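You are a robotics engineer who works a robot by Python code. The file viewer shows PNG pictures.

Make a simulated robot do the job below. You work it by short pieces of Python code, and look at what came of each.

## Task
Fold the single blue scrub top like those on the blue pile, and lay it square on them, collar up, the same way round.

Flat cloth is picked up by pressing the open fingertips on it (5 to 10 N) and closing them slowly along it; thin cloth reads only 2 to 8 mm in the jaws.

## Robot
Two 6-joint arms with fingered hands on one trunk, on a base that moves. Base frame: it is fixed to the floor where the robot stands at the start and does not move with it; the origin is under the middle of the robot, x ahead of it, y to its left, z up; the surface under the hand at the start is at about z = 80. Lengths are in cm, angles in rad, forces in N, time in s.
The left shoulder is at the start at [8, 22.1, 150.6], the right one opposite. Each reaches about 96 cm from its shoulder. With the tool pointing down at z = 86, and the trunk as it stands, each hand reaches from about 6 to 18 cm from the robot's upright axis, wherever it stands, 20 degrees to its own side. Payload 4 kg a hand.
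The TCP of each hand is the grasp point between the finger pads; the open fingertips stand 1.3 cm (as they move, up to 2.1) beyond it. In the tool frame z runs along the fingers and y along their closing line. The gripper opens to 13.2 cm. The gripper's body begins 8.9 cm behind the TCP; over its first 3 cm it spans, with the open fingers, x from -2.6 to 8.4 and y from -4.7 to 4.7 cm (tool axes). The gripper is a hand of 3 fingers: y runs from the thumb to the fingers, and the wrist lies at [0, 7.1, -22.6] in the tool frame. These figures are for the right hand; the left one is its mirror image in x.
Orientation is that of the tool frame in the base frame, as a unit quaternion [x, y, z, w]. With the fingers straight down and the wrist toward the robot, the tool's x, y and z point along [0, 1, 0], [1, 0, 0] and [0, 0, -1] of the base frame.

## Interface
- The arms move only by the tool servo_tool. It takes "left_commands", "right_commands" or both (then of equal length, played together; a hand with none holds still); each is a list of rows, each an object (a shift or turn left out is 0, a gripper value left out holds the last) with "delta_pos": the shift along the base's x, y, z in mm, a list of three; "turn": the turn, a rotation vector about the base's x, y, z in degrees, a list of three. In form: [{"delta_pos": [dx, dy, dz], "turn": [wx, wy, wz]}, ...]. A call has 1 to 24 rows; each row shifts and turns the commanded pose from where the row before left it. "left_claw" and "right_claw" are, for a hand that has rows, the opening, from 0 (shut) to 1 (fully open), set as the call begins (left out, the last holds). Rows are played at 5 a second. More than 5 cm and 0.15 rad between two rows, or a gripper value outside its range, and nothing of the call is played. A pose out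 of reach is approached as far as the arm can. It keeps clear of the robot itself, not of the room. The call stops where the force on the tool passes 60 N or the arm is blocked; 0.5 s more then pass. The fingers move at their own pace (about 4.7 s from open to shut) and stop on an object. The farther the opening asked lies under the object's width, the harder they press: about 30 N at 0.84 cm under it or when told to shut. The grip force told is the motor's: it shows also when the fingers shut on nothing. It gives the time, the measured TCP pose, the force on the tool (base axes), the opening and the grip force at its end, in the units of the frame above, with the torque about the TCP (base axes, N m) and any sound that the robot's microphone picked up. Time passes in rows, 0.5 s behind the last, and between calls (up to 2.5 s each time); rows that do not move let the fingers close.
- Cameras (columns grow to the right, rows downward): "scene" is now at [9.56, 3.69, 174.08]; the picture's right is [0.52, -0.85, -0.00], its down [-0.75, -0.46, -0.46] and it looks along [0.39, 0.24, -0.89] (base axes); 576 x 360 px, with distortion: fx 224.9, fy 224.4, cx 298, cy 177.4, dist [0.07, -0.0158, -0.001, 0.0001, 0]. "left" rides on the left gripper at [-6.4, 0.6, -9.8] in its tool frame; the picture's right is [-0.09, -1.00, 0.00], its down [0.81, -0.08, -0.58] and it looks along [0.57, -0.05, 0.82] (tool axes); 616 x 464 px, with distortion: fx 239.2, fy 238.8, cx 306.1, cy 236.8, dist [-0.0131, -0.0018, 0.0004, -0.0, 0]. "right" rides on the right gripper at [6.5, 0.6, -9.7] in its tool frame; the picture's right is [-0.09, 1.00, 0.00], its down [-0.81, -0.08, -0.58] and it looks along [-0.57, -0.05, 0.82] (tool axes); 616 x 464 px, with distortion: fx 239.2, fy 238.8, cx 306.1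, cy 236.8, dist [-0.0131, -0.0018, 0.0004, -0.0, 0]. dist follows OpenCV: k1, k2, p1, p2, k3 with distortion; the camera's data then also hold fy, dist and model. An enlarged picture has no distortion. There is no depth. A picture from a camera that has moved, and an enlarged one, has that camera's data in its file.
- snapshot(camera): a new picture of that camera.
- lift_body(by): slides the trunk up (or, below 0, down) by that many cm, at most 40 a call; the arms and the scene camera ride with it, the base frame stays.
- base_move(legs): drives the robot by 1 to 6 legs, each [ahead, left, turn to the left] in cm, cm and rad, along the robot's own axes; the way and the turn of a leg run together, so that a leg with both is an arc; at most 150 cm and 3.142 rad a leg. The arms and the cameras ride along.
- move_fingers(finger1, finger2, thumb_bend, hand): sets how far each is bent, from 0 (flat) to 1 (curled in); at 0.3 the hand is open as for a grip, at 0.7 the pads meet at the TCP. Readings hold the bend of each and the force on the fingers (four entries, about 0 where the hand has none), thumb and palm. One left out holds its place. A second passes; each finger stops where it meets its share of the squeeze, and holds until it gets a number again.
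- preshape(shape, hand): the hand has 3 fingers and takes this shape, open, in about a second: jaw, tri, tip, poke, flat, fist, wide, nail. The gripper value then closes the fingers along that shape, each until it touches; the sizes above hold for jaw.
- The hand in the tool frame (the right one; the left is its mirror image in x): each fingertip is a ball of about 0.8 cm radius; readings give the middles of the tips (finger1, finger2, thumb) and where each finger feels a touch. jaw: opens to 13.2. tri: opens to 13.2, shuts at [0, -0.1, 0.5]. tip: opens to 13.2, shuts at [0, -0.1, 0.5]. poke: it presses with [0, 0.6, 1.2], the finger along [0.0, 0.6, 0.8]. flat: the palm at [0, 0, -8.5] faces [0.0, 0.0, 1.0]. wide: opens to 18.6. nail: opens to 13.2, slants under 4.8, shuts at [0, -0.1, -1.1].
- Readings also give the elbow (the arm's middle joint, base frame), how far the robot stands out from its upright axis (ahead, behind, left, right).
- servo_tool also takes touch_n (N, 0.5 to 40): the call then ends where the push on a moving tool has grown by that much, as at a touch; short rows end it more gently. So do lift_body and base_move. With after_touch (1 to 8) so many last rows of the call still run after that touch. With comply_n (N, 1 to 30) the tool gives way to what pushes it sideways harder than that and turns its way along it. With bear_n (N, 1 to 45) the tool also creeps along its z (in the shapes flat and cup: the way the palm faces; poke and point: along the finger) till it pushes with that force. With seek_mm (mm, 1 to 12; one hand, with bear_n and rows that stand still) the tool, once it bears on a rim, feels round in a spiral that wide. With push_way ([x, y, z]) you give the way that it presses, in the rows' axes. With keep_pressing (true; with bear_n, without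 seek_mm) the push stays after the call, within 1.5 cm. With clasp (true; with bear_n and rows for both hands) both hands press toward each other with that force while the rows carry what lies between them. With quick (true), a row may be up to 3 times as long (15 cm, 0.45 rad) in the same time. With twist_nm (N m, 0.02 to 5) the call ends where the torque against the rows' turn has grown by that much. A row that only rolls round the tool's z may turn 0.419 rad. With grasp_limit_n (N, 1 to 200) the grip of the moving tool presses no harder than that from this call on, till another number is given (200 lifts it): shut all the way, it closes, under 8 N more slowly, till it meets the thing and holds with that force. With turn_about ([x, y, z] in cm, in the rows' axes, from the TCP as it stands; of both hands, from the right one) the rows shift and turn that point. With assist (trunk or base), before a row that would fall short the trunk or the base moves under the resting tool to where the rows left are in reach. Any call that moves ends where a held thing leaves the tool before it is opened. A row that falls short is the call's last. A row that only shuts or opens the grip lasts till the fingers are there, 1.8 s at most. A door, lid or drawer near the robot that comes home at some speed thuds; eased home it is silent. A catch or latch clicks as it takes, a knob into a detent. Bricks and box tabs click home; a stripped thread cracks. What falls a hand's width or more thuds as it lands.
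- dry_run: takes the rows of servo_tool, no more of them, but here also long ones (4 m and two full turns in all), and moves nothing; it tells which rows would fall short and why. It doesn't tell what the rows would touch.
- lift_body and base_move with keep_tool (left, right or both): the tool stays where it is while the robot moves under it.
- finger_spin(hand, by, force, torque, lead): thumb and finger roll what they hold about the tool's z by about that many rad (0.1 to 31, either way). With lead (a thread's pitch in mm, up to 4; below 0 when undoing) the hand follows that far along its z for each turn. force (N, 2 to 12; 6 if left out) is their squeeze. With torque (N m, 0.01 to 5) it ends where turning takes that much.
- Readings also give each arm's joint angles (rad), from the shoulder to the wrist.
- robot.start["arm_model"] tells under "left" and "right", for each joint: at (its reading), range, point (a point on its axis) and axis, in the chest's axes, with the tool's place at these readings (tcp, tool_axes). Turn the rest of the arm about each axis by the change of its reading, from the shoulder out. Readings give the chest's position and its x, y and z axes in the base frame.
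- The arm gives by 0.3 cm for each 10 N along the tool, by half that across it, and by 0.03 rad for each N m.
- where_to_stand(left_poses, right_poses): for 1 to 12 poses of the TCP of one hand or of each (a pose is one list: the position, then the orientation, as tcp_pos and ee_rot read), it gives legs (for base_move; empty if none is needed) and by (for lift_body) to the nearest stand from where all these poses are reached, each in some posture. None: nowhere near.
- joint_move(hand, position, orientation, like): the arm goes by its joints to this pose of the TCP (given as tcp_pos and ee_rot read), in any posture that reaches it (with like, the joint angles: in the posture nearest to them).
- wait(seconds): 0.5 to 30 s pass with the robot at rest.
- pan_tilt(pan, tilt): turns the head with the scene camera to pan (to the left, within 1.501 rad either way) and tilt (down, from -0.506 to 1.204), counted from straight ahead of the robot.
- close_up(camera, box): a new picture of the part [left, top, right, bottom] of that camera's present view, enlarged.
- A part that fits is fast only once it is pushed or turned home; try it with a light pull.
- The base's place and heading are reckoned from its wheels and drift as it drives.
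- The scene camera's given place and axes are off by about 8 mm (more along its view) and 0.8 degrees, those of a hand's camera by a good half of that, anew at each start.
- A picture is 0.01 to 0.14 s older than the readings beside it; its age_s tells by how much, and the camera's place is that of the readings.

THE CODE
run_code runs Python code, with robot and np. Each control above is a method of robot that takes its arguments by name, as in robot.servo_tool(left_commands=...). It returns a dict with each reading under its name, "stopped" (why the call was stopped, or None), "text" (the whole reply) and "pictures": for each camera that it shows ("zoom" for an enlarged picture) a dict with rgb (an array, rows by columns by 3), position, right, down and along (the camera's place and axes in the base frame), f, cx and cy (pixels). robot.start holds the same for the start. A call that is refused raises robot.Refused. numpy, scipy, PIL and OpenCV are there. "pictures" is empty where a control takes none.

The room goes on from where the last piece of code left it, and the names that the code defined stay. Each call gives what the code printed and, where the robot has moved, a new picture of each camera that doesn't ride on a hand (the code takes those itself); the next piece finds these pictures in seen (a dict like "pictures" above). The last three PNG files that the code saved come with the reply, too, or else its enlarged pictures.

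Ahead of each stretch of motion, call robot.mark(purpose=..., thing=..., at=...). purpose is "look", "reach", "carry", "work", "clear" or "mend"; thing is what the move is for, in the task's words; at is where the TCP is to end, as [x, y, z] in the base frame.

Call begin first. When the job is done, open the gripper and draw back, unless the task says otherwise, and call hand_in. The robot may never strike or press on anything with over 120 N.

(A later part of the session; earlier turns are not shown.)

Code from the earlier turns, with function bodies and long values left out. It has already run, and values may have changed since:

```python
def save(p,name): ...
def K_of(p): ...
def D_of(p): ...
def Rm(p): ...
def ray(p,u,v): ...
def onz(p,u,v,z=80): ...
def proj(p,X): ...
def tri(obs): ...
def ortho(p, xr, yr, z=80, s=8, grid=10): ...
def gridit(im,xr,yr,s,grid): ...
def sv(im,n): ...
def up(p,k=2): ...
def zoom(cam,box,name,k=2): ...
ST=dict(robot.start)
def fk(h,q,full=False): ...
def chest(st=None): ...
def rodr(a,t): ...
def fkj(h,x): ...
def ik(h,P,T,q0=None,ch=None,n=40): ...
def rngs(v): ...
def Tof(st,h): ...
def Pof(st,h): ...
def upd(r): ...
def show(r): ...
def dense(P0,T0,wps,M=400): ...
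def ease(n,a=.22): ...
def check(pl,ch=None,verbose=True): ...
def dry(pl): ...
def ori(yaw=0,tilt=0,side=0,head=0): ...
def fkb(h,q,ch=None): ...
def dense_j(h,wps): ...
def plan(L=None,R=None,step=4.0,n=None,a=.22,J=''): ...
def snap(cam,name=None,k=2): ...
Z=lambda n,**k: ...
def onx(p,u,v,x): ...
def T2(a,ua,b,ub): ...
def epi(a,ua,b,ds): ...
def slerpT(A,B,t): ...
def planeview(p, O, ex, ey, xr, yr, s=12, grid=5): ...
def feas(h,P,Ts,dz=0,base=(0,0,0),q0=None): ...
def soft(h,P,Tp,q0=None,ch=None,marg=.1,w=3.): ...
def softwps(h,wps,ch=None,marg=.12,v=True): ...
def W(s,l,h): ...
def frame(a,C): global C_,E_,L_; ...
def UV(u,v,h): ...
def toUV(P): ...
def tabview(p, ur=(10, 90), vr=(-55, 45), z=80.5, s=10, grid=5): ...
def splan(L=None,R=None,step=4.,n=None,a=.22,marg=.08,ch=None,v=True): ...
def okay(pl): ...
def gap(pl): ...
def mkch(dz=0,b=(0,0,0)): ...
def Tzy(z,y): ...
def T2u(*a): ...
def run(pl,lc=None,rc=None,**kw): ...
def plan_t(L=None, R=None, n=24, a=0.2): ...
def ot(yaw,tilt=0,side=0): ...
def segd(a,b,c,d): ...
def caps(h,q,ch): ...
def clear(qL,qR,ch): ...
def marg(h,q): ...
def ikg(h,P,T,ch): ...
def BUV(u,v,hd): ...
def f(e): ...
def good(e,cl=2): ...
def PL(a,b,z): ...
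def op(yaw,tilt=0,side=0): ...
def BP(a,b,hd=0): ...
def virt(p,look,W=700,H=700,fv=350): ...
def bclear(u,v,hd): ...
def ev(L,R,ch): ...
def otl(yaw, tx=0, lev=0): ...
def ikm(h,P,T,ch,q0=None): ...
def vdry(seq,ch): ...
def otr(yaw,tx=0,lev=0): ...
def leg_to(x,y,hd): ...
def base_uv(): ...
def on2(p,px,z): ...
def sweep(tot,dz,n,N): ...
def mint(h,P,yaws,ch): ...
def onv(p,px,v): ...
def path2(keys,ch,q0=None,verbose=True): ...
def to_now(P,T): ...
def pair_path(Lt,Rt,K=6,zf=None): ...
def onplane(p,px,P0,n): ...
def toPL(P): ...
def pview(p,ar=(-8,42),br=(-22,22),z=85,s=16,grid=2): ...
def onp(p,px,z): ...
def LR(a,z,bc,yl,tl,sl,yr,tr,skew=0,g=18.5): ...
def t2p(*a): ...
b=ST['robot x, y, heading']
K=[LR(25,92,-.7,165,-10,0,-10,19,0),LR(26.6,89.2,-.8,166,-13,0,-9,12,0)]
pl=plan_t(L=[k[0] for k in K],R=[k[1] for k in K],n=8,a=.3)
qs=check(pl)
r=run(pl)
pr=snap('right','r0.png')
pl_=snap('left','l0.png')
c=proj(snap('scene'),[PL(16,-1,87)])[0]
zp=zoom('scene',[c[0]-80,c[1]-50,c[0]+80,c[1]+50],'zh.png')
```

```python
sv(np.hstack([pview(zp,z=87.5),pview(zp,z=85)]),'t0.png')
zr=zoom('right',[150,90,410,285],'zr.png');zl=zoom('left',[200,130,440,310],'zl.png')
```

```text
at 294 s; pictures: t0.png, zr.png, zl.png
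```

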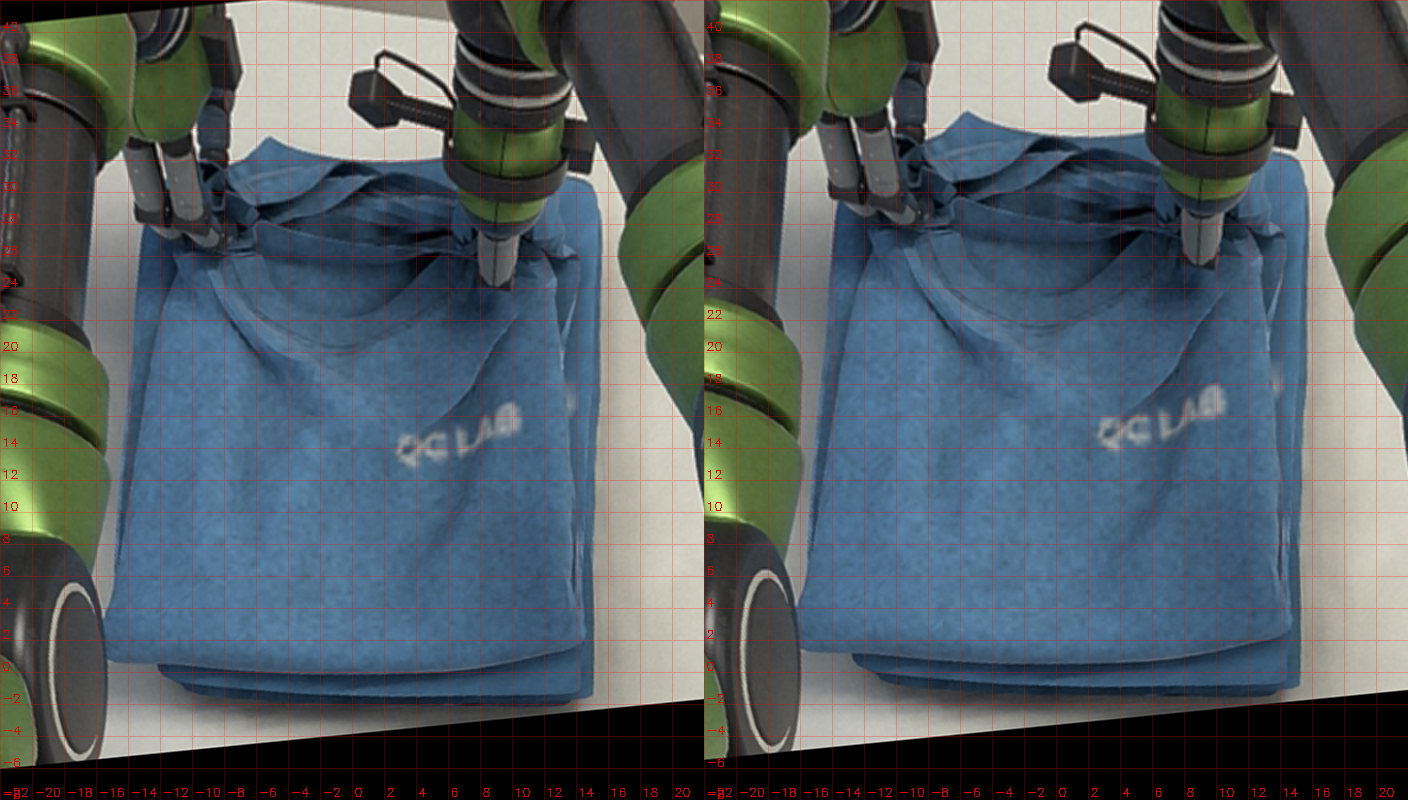

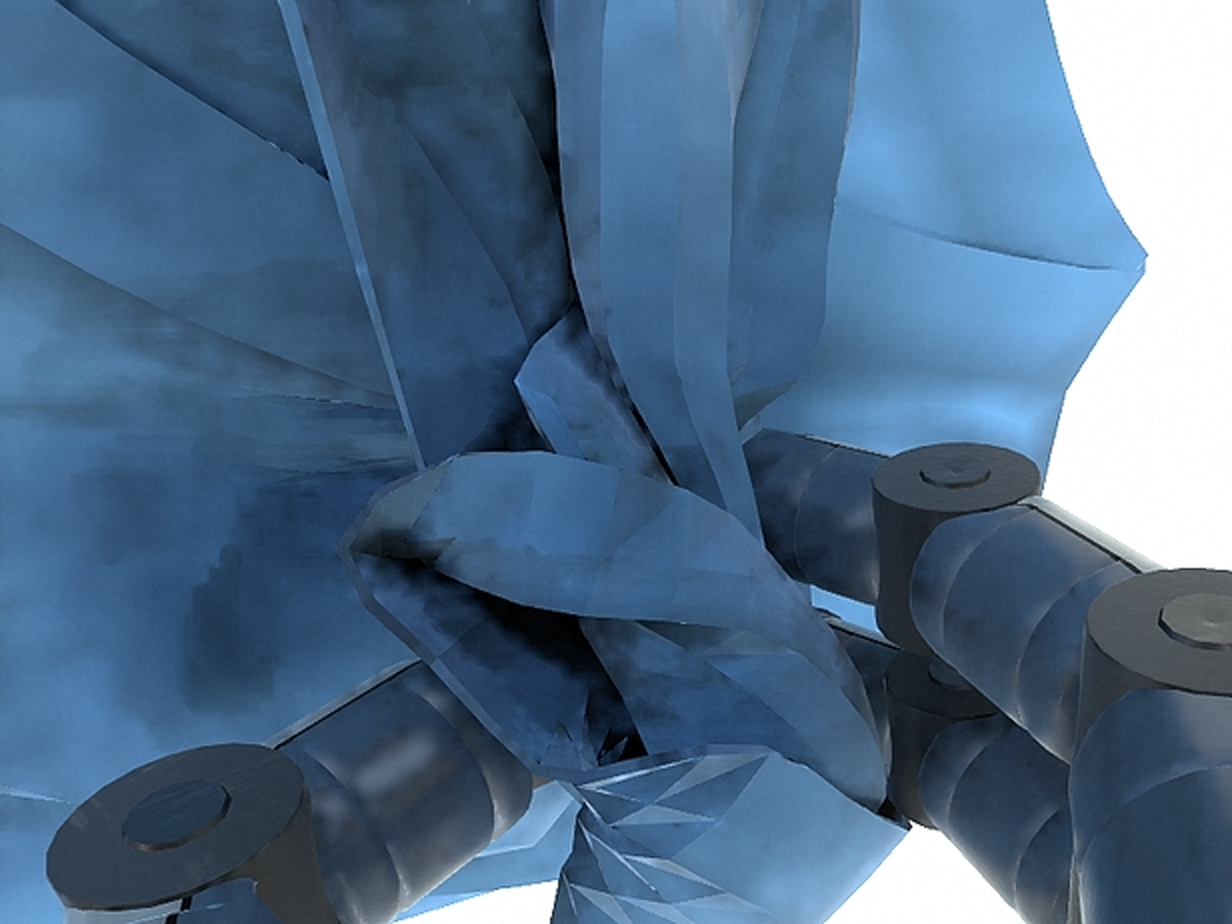

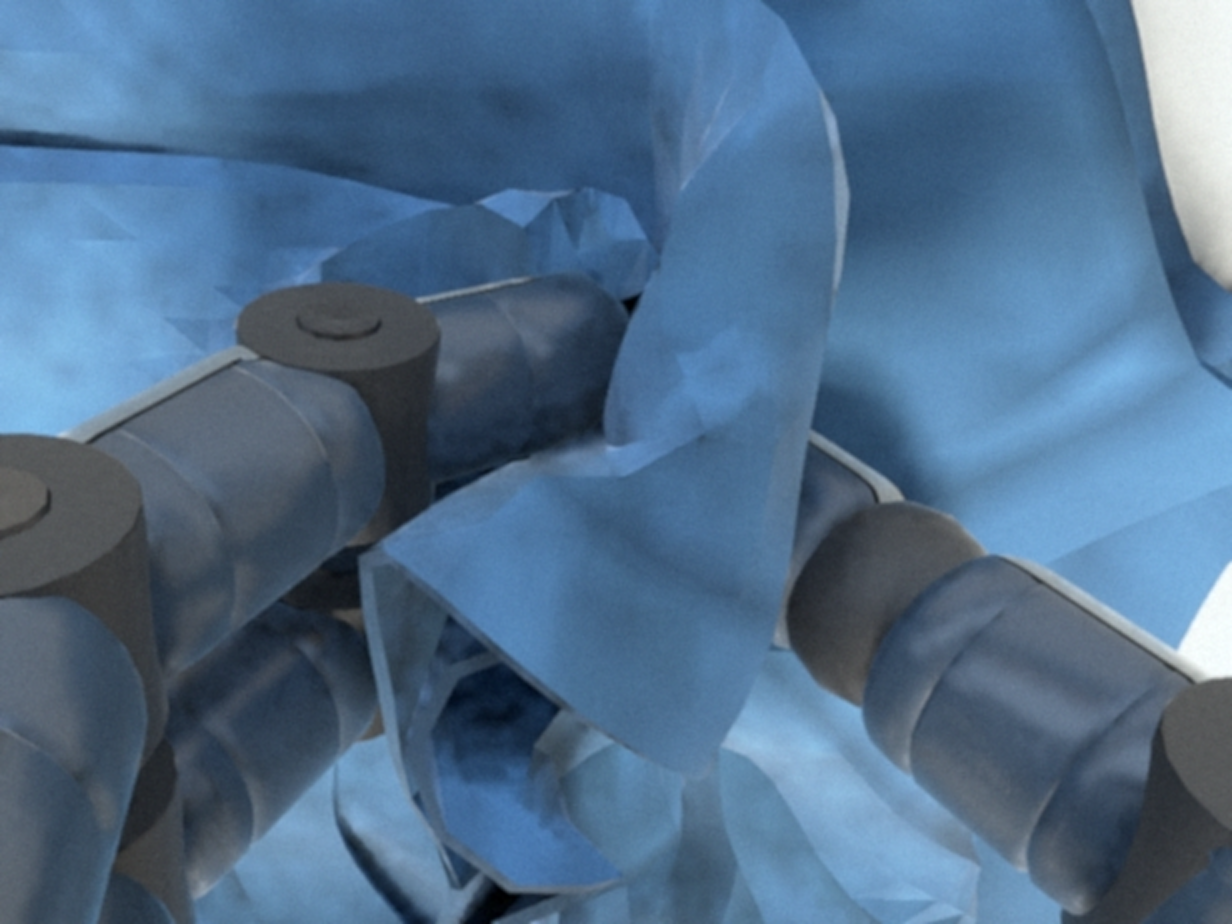

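```python
robot.mark(purpose='clear',thing='folded blue scrub top on the pile',at=[float(x) for x in PL(31,8.5,97)])
K=[LR(28.6,89.2,-.8,166,-11,0,-9,13,0),LR(30.4,89.8,-.8,166,-9,0,-9,15,0),LR(32,92.5,-.8,166,-6,0,-9,19,0),LR(31.5,97.5,-.8,166,0,0,-9,26,0)]
pl=plan_t(L=[k[0] for k in K],R=[k[1] for k in K],n=16,a=.3);qs=check(pl);print([toPL(p).round(1)[[0,2]].tolist() for p in pl['left']['P']]);print(min(marg('left',q) for q in qs['left']),min(marg('right',q) for q in qs['right']))
assert okay(pl);r=run(pl,lc=.4,rc=.37)
pr=snap('right','r0.png');pl_=snap('left','l0.png');c=proj(snap('scene'),[PL(18,-1,87)])[0];zp=zoom('scene',[c[0]-72,c[1]-45,c[0]+72,c[1]+45],'zh.png')
```

```text
left rows 16 bad [] maxdq 0.06 qend [-0.14  0.43  0.    1.27  0.15 -1.02  2.91]
right rows 16 bad [] maxdq 0.09 qend [-0.27  0.51  0.    1.16  0.19 -1.86  0.54]
[[26.6, 89.2], [26.9, 89.2], [27.4, 89.2], [28.0, 89.2], [28.7, 89.2], [29.6, 89.4], [30.5, 89.9], [31.2, 90.6], [31.8, 91.5], [32.0, 92.5], [32.0, 93.4], [32.0, 94.4], [31.9, 95.3], [31.8, 96.0], [31.7, 96.6], [31.6, 97.1], [31.5, 97.5]]
0.09381047588478486 0.14933022567146992
t 298.5 stopped None
  left [57.9 67.2 97.4] z-ax [-0. -0. -1.] y-ax [-0.99 -0.12  0.  ] F [0.6, 0.5, -0.2] w 5.3 gf 0.1
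  right [64.5 49.8 97.5] z-ax [ 0.4   0.15 -0.9 ] y-ax [0.89 0.17 0.43] F [-1.8, -0.4, -1.1] w 4.81 gf 0.1
  UV [72.7 50.9 17.4] [74.7 32.5 17.5]
at 299 s; pictures: scene, r0.png, l0.png, zh.png
```

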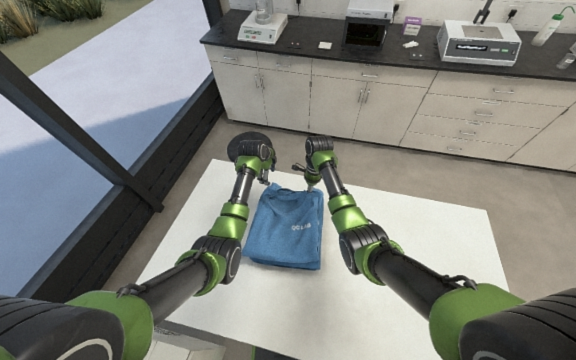

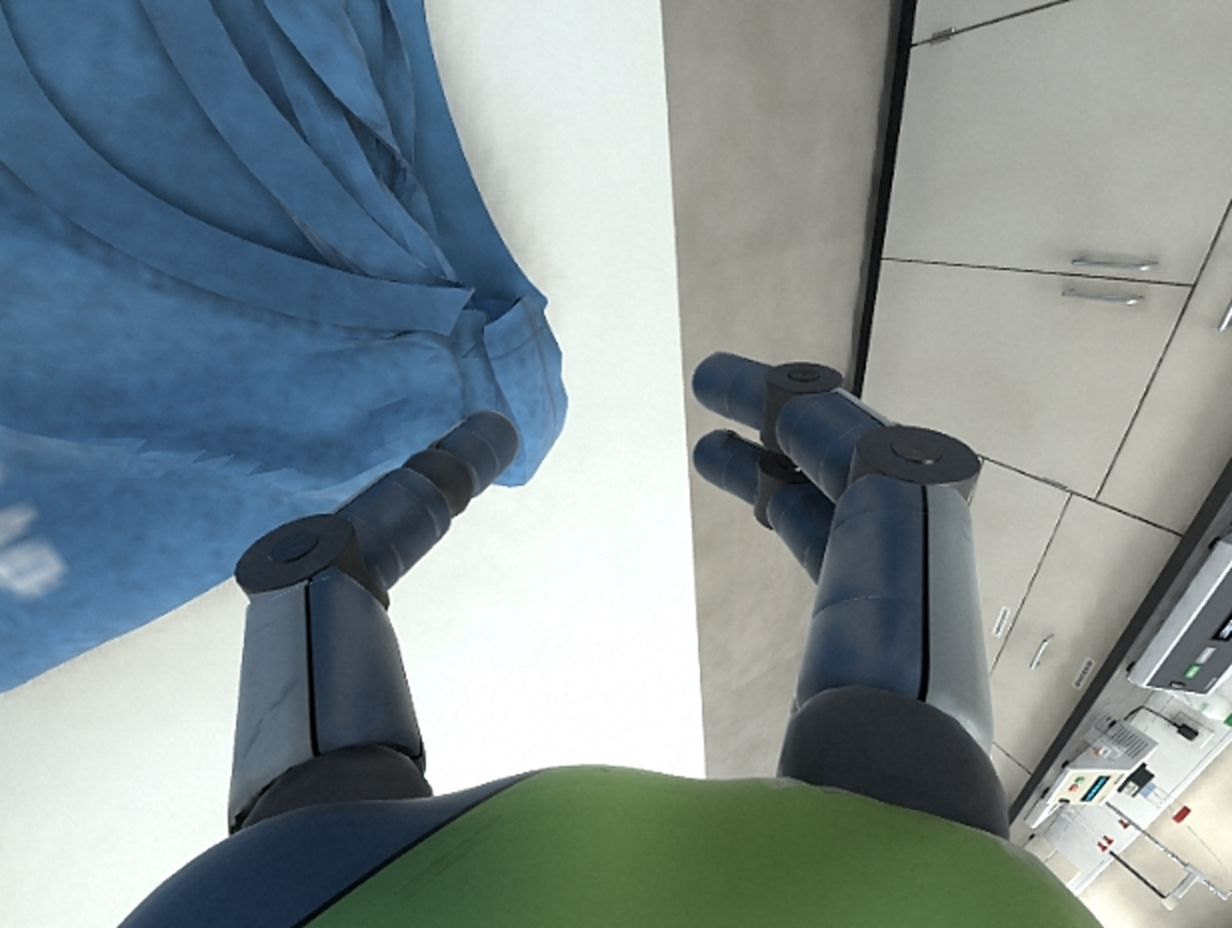

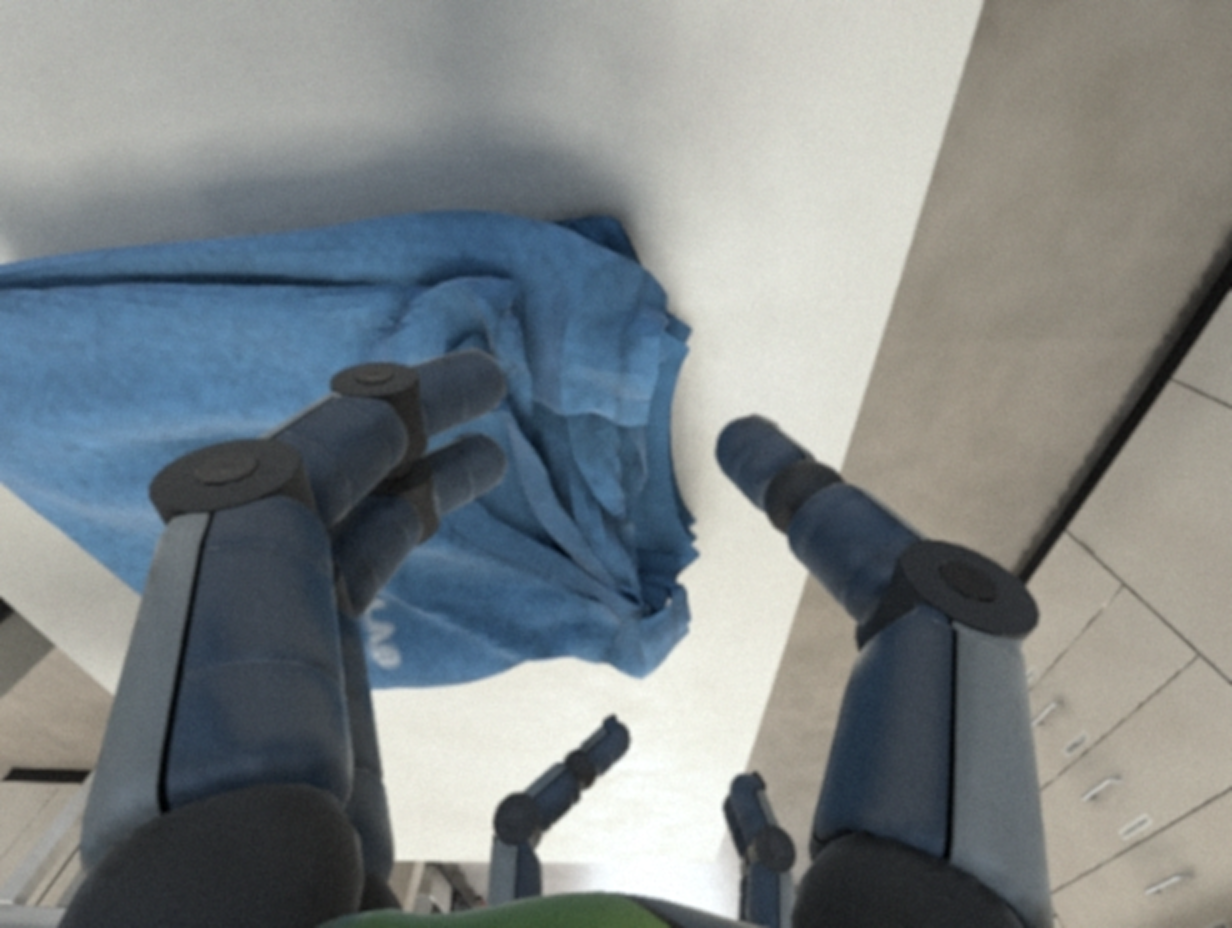

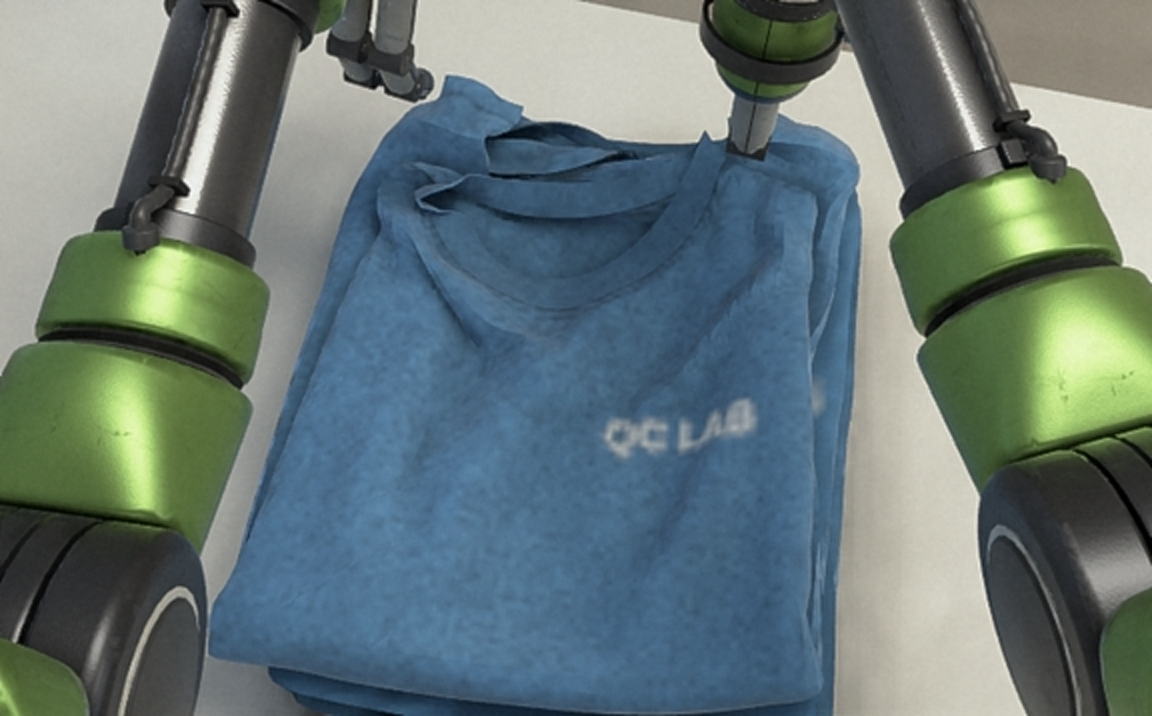

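```python
sv(np.hstack([pview(zp,z=87),pview(pl_,z=87)]),'t0.png')
zr=zoom('right',[130,70,330,260],'zr.png');zl=zoom('left',[170,95,370,245],'zl.png')
```

```text
at 299 s; pictures: t0.png, zr.png, zl.png
```

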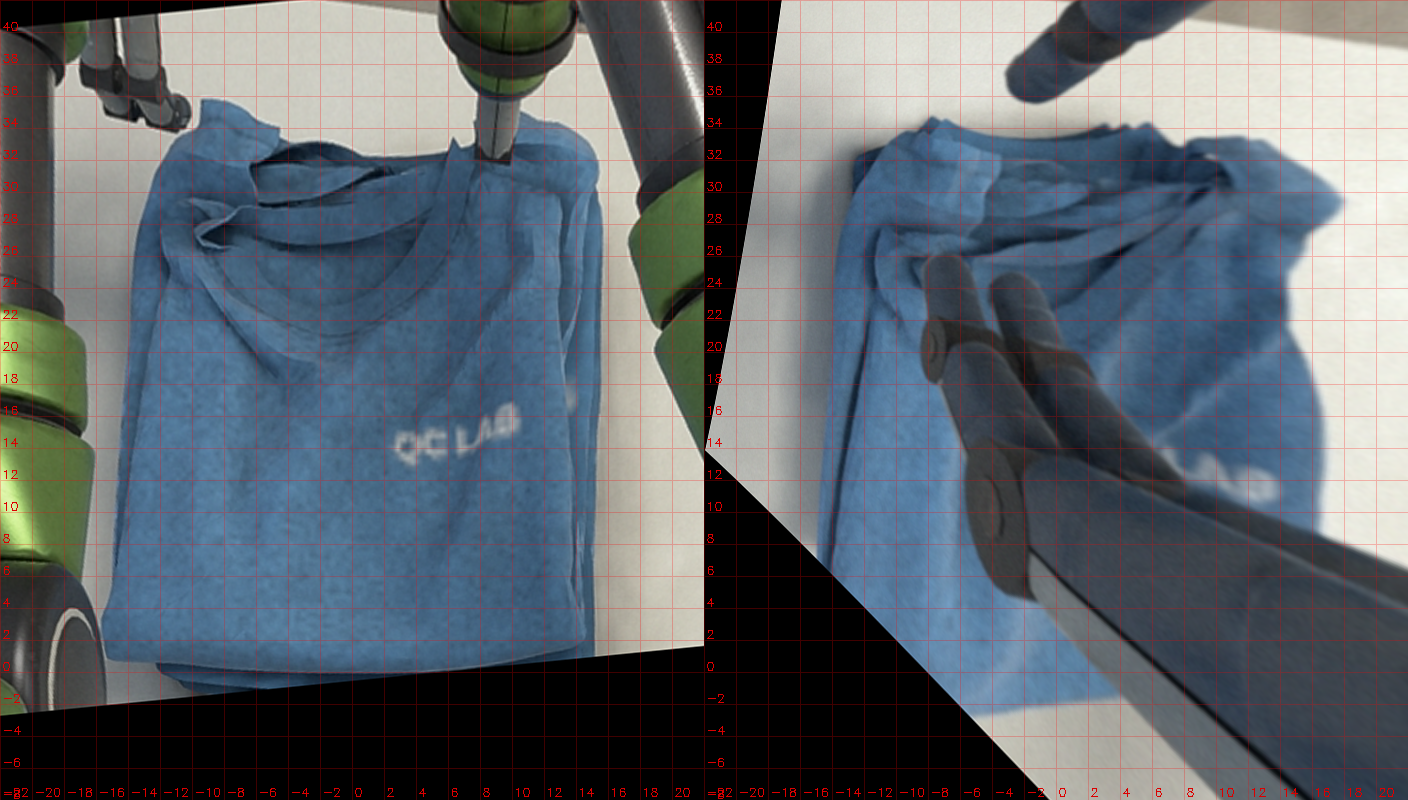

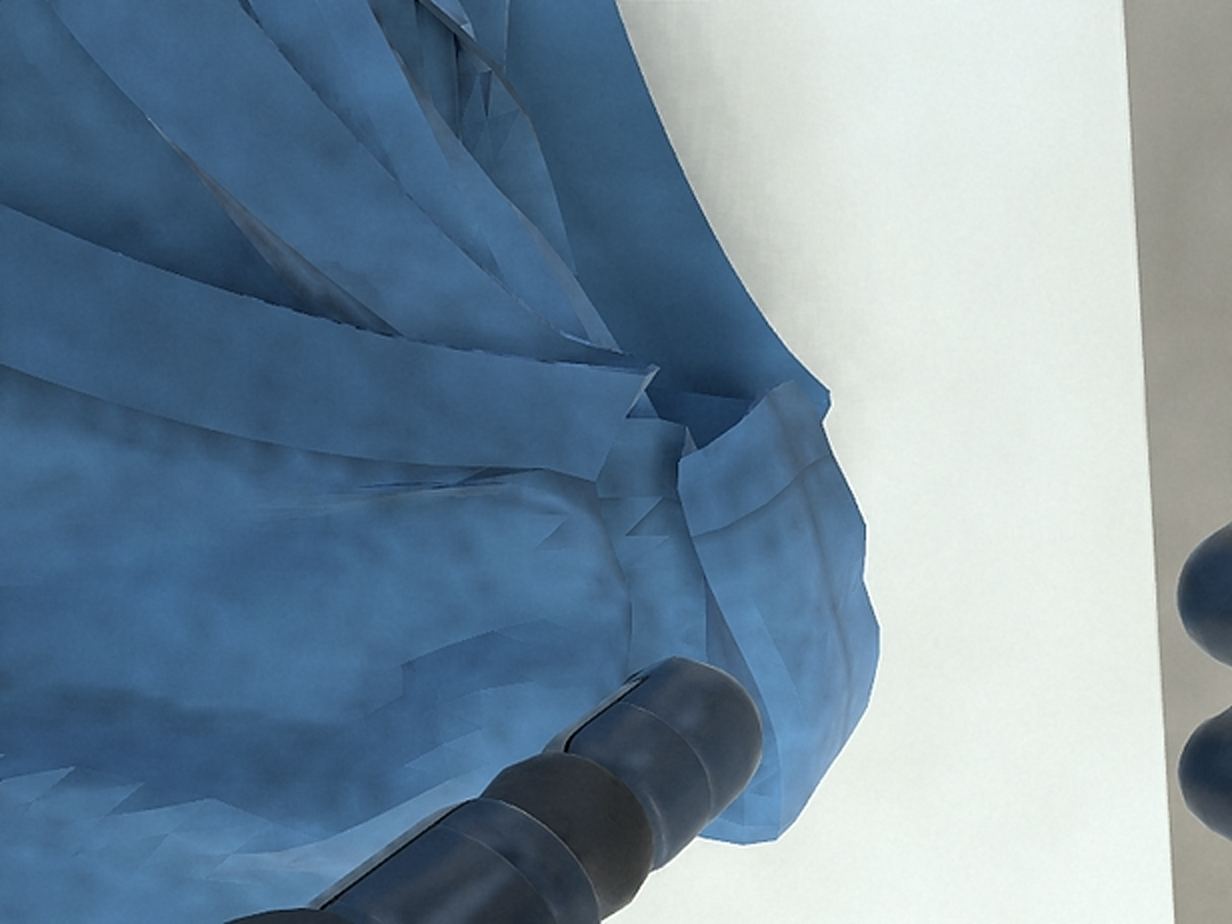

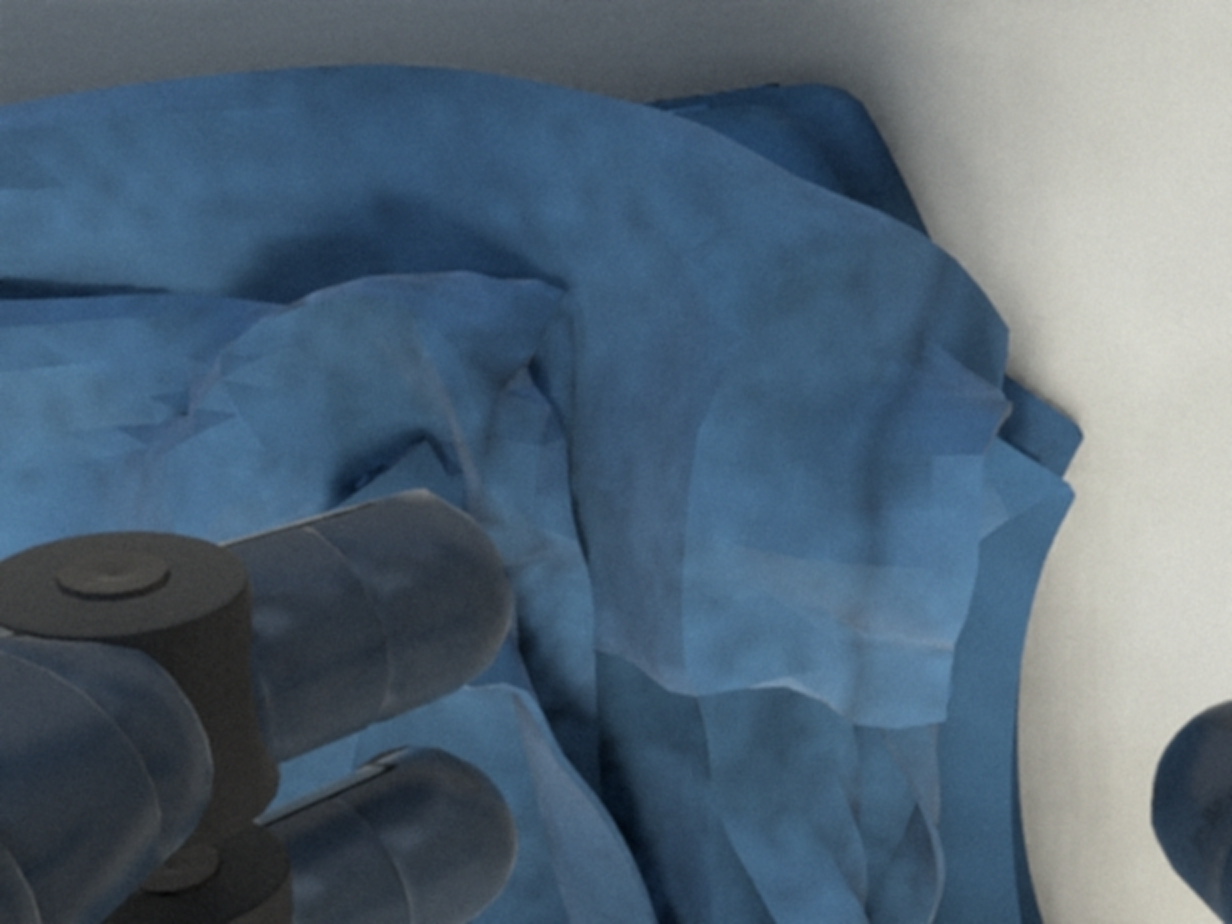

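```python
zs=zoom('scene',[c[0]-30,c[1]-42,c[0]+42,c[1]+3],'zs.png')
print('R collar pt',t2p(zp,(706,133),zr,(657,367)),t2p(zr,(657,367),pl_,(641,610)))
print('L hem c',t2p(zp,(446,76),zl,(1008,335)),t2p(zp,(523,106),zl,(945,718)),t2p(zp,(487,138),zl,(700,694)))
print('R hem lump',t2p(zp,(857,178),pl_,(641,677)),t2p(zr,(775,840),pl_,(641,677)),t2p(zr,(790,382),pl_,(682,587)))
print('logo B',t2p(zp,(744,414),pr,(30,565)),t2p(zp,(744,414),pl_,(386,657)))
print('L shoulder',t2p(zp,(414,165),zl,(570,292)),t2p(zp,(414,192),zl,(428,440)))
```

```text
R collar pt (array([30.9, -6.5, 90.6]), 0.05) (array([30.8, -6.6, 90.1]), 0.12)
L hem c (array([34. ,  9.3, 88.9]), 0.5) (array([32.6,  4.3, 88.9]), 0.26) (array([29.4,  5.8, 90.2]), 0.28)
R hem lump (array([ 29.9, -15.2,  88.8]), 0.11) (array([ 29.8, -14.8,  88.9]), 0.05) (array([33.2, -7.9, 87.6]), 0.02)
logo B (array([15. , -9.8, 89. ]), 0.13) (array([14.4, -9.6, 89.6]), 0.38)
L shoulder (array([28.6, 10.4, 87.9]), 0.5) (array([26.4,  9.5, 89. ]), 0.11)
at 299 s; pictures: zs.png
```

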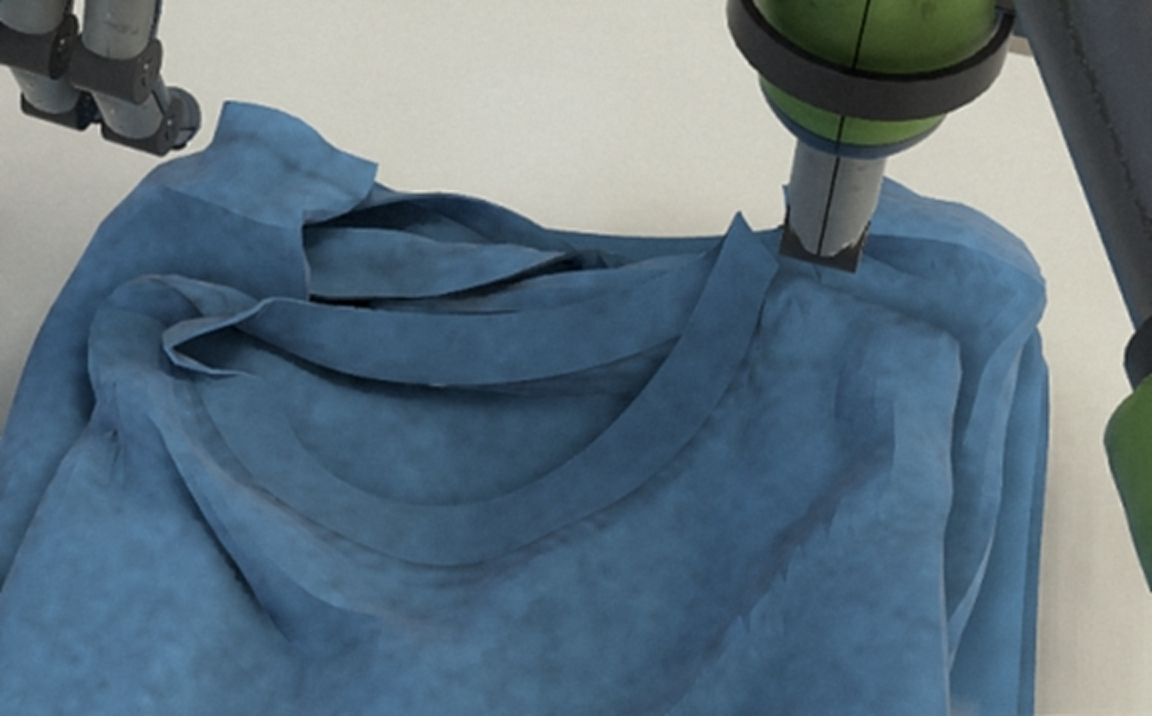

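```python
robot.mark(purpose='reach',thing='bunched left collar point of the scrub top',at=[float(x) for x in PL(26.8,8.5,89)])
pl=plan(L=[(PL(27,8.4,94),op(166,-8,0))],n=5);qs=check(pl)
assert okay(pl);r=run(pl,lc=.3)
pl_=snap('left','l0.png');zl=zoom('left',[205,110,405,260],'zl.png');zs=zoom('scene',[c[0]-34,c[1]-36,c[0]+14,c[1]-6],'zs.png')
```

```text
left rows 5 bad [] maxdq 0.03 qend [-0.15  0.4   0.    1.24  0.15 -1.1   2.92]
t 300.1 stopped None
  left [53.7 65.5 94. ] z-ax [-0.12 -0.05 -0.99] y-ax [-0.98 -0.12  0.13] F [0.2, 0.5, 0.3] w 3.98 gf 0.1
  right [64.5 49.8 97.4] z-ax [ 0.4   0.15 -0.9 ] y-ax [0.89 0.17 0.43] F [-1.8, -0.5, -1.1] w 4.81 gf 0.2
  UV [68.2 50.3 14. ] [74.8 32.5 17.5]
at 300 s; pictures: scene, l0.png, zl.png, zs.png
```

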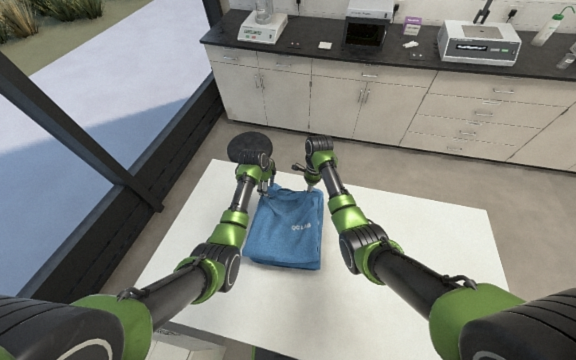

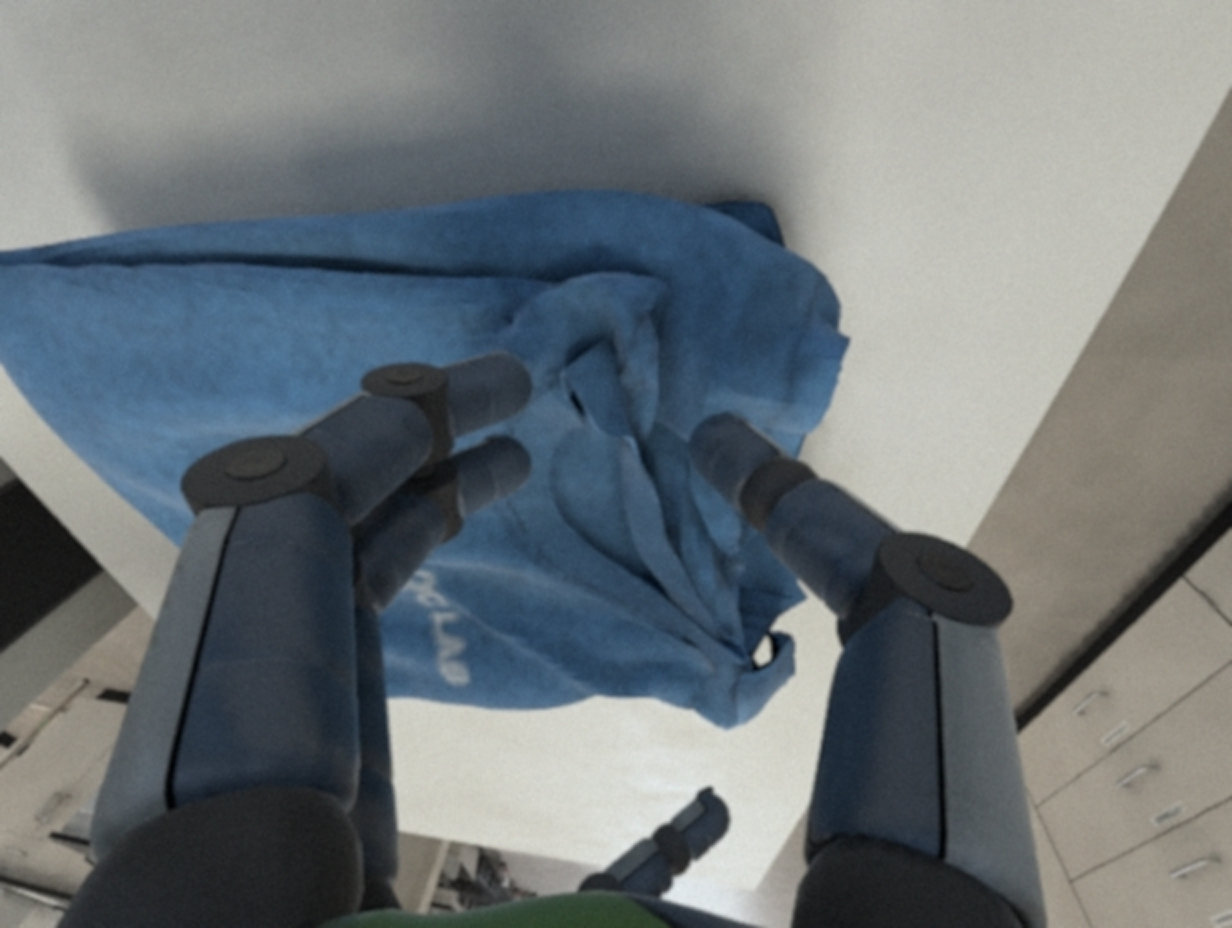

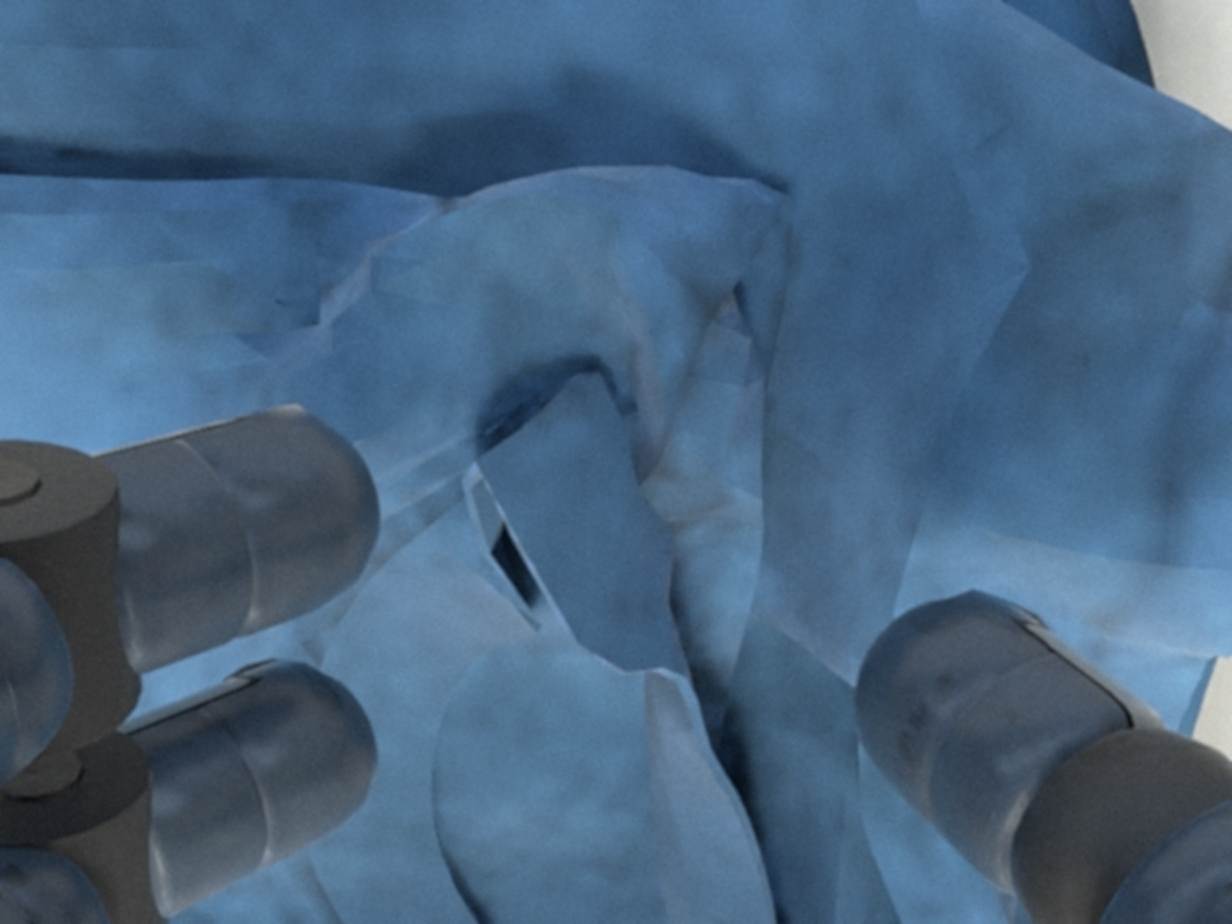

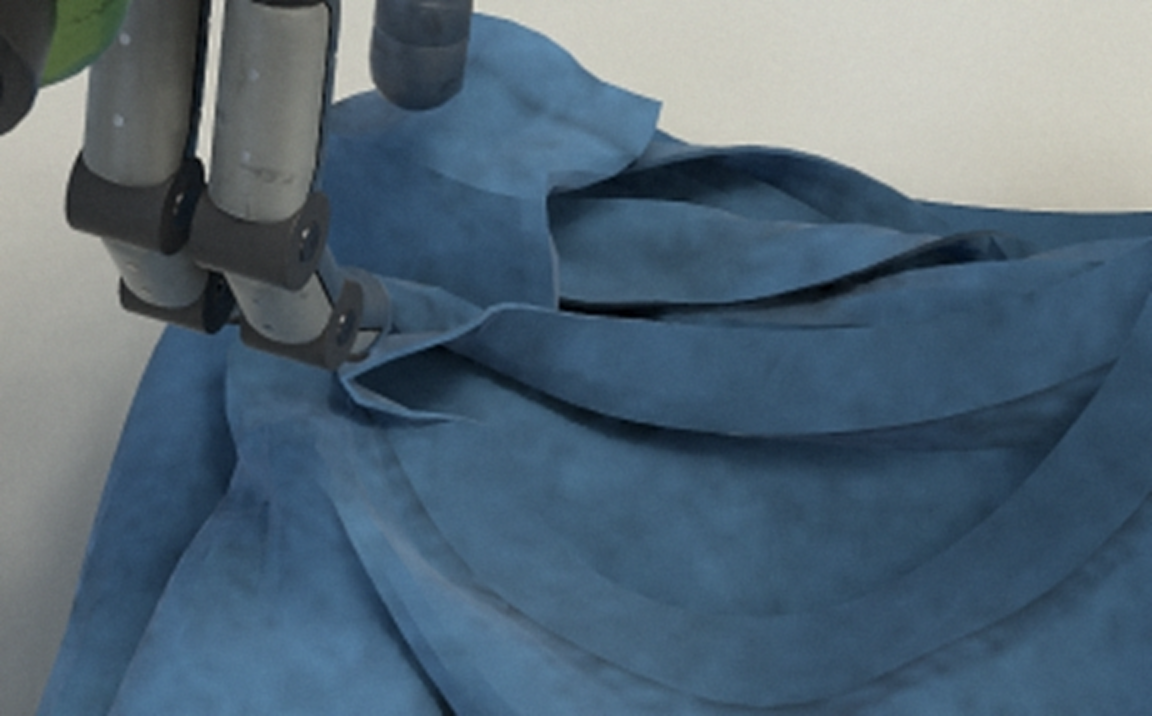

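```python
print('tip',t2p(zl,(473,468),zs,(343,375)),'kink',t2p(zl,(650,672),zs,(490,310)),'front',t2p(zl,(538,628),zs,(440,418)))
for z in(87.5,88.5): print(z,'base',onp(zl,(592,372),z),'sh corner',onp(zl,(785,195),z),'sh edge',onp(zl,(762,520),z),'side',onp(zl,(620,168),z),onp(zl,(250,180),z))
```

```text
tip (array([25.2,  9.1, 90.4]), 0.19) kink (array([26.7,  6.6, 90.5]), 0.25) front (array([25. ,  7.1, 89.6]), 0.12)
87.5 base [25.8  9.1] sh corner [28.2 10.8] sh edge [27.6  7. ] side [26.5 11.2] [22.4 11.6]
88.5 base [26.   9.4] sh corner [28.2 11. ] sh edge [27.7  7.5] side [26.6 11.5] [22.8 11.8]
at 300 s; pictures: none, as the robot has not moved
```

```python
pl=plan(L=[(PL(25.7,8.5,92),op(166,-6,0)),(PL(25.6,8.5,90.0),op(166,-5,0))],n=5);qs=check(pl)
assert okay(pl);r=run(pl)
r=robot.servo_tool(left_commands=Z(7),left_claw=0);show(r)
robot.mark(purpose='work',thing='left collar point: draw it flat',at=[float(x) for x in PL(30.6,7.6,90.3)])
pl=plan(L=[(PL(27.8,8.1,91.3),op(166,-6,0)),(PL(30.4,7.6,90.5),op(166,-10,0))],n=7);qs=check(pl)
assert okay(pl);r=run(pl)
pl_=snap('left','l0.png');zp=zoom('scene',[c[0]-72,c[1]-42,c[0]+72,c[1]+48],'zh.png')
```

```text
left rows 5 bad [] maxdq 0.04 qend [-0.15  0.32  0.    1.23  0.16 -0.96  2.9 ]
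t 301.4 stopped None
  left [52.4 65.2 90.1] z-ax [-0.09 -0.03 -1.  ] y-ax [-0.99 -0.12  0.09] F [0.1, 0.6, 0.2] w 3.98 gf 0.1
  right [64.5 49.8 97.5] z-ax [ 0.4   0.15 -0.9 ] y-ax [0.89 0.17 0.43] F [-2.0, -0.4, -1.0] w 4.81 gf 0.0
  UV [66.8 50.3 10.1] [74.8 32.5 17.5]
t 305.3 stopped None
  left [52.4 65.2 90. ] z-ax [-0.09 -0.03 -1.  ] y-ax [-0.99 -0.12  0.09] F [0.4, 0.3, 0.3] w 0.0 gf 29.9
  right [64.5 49.8 97.5] z-ax [ 0.4   0.15 -0.9 ] y-ax [0.89 0.17 0.43] F [-1.7, -0.5, -1.2] w 4.81 gf 0.1
left rows 7 bad [] maxdq 0.09 qend [-0.16  0.56  0.    0.88  0.16 -0.93  2.91]
t 307.3 stopped None
  left [57.2 66.  90.5] z-ax [-0.16 -0.06 -0.99] y-ax [-0.98 -0.11  0.17] F [0.2, 0.3, 0.1] w 0.0 gf 30.3
  right [64.5 49.8 97.4] z-ax [ 0.4   0.15 -0.9 ] y-ax [0.89 0.17 0.43] F [-1.8, -0.4, -1.2] w 4.81 gf 0.1
  UV [71.6 49.9 10.5] [74.7 32.5 17.5]
at 309 s; pictures: scene, l0.png, zh.png
```

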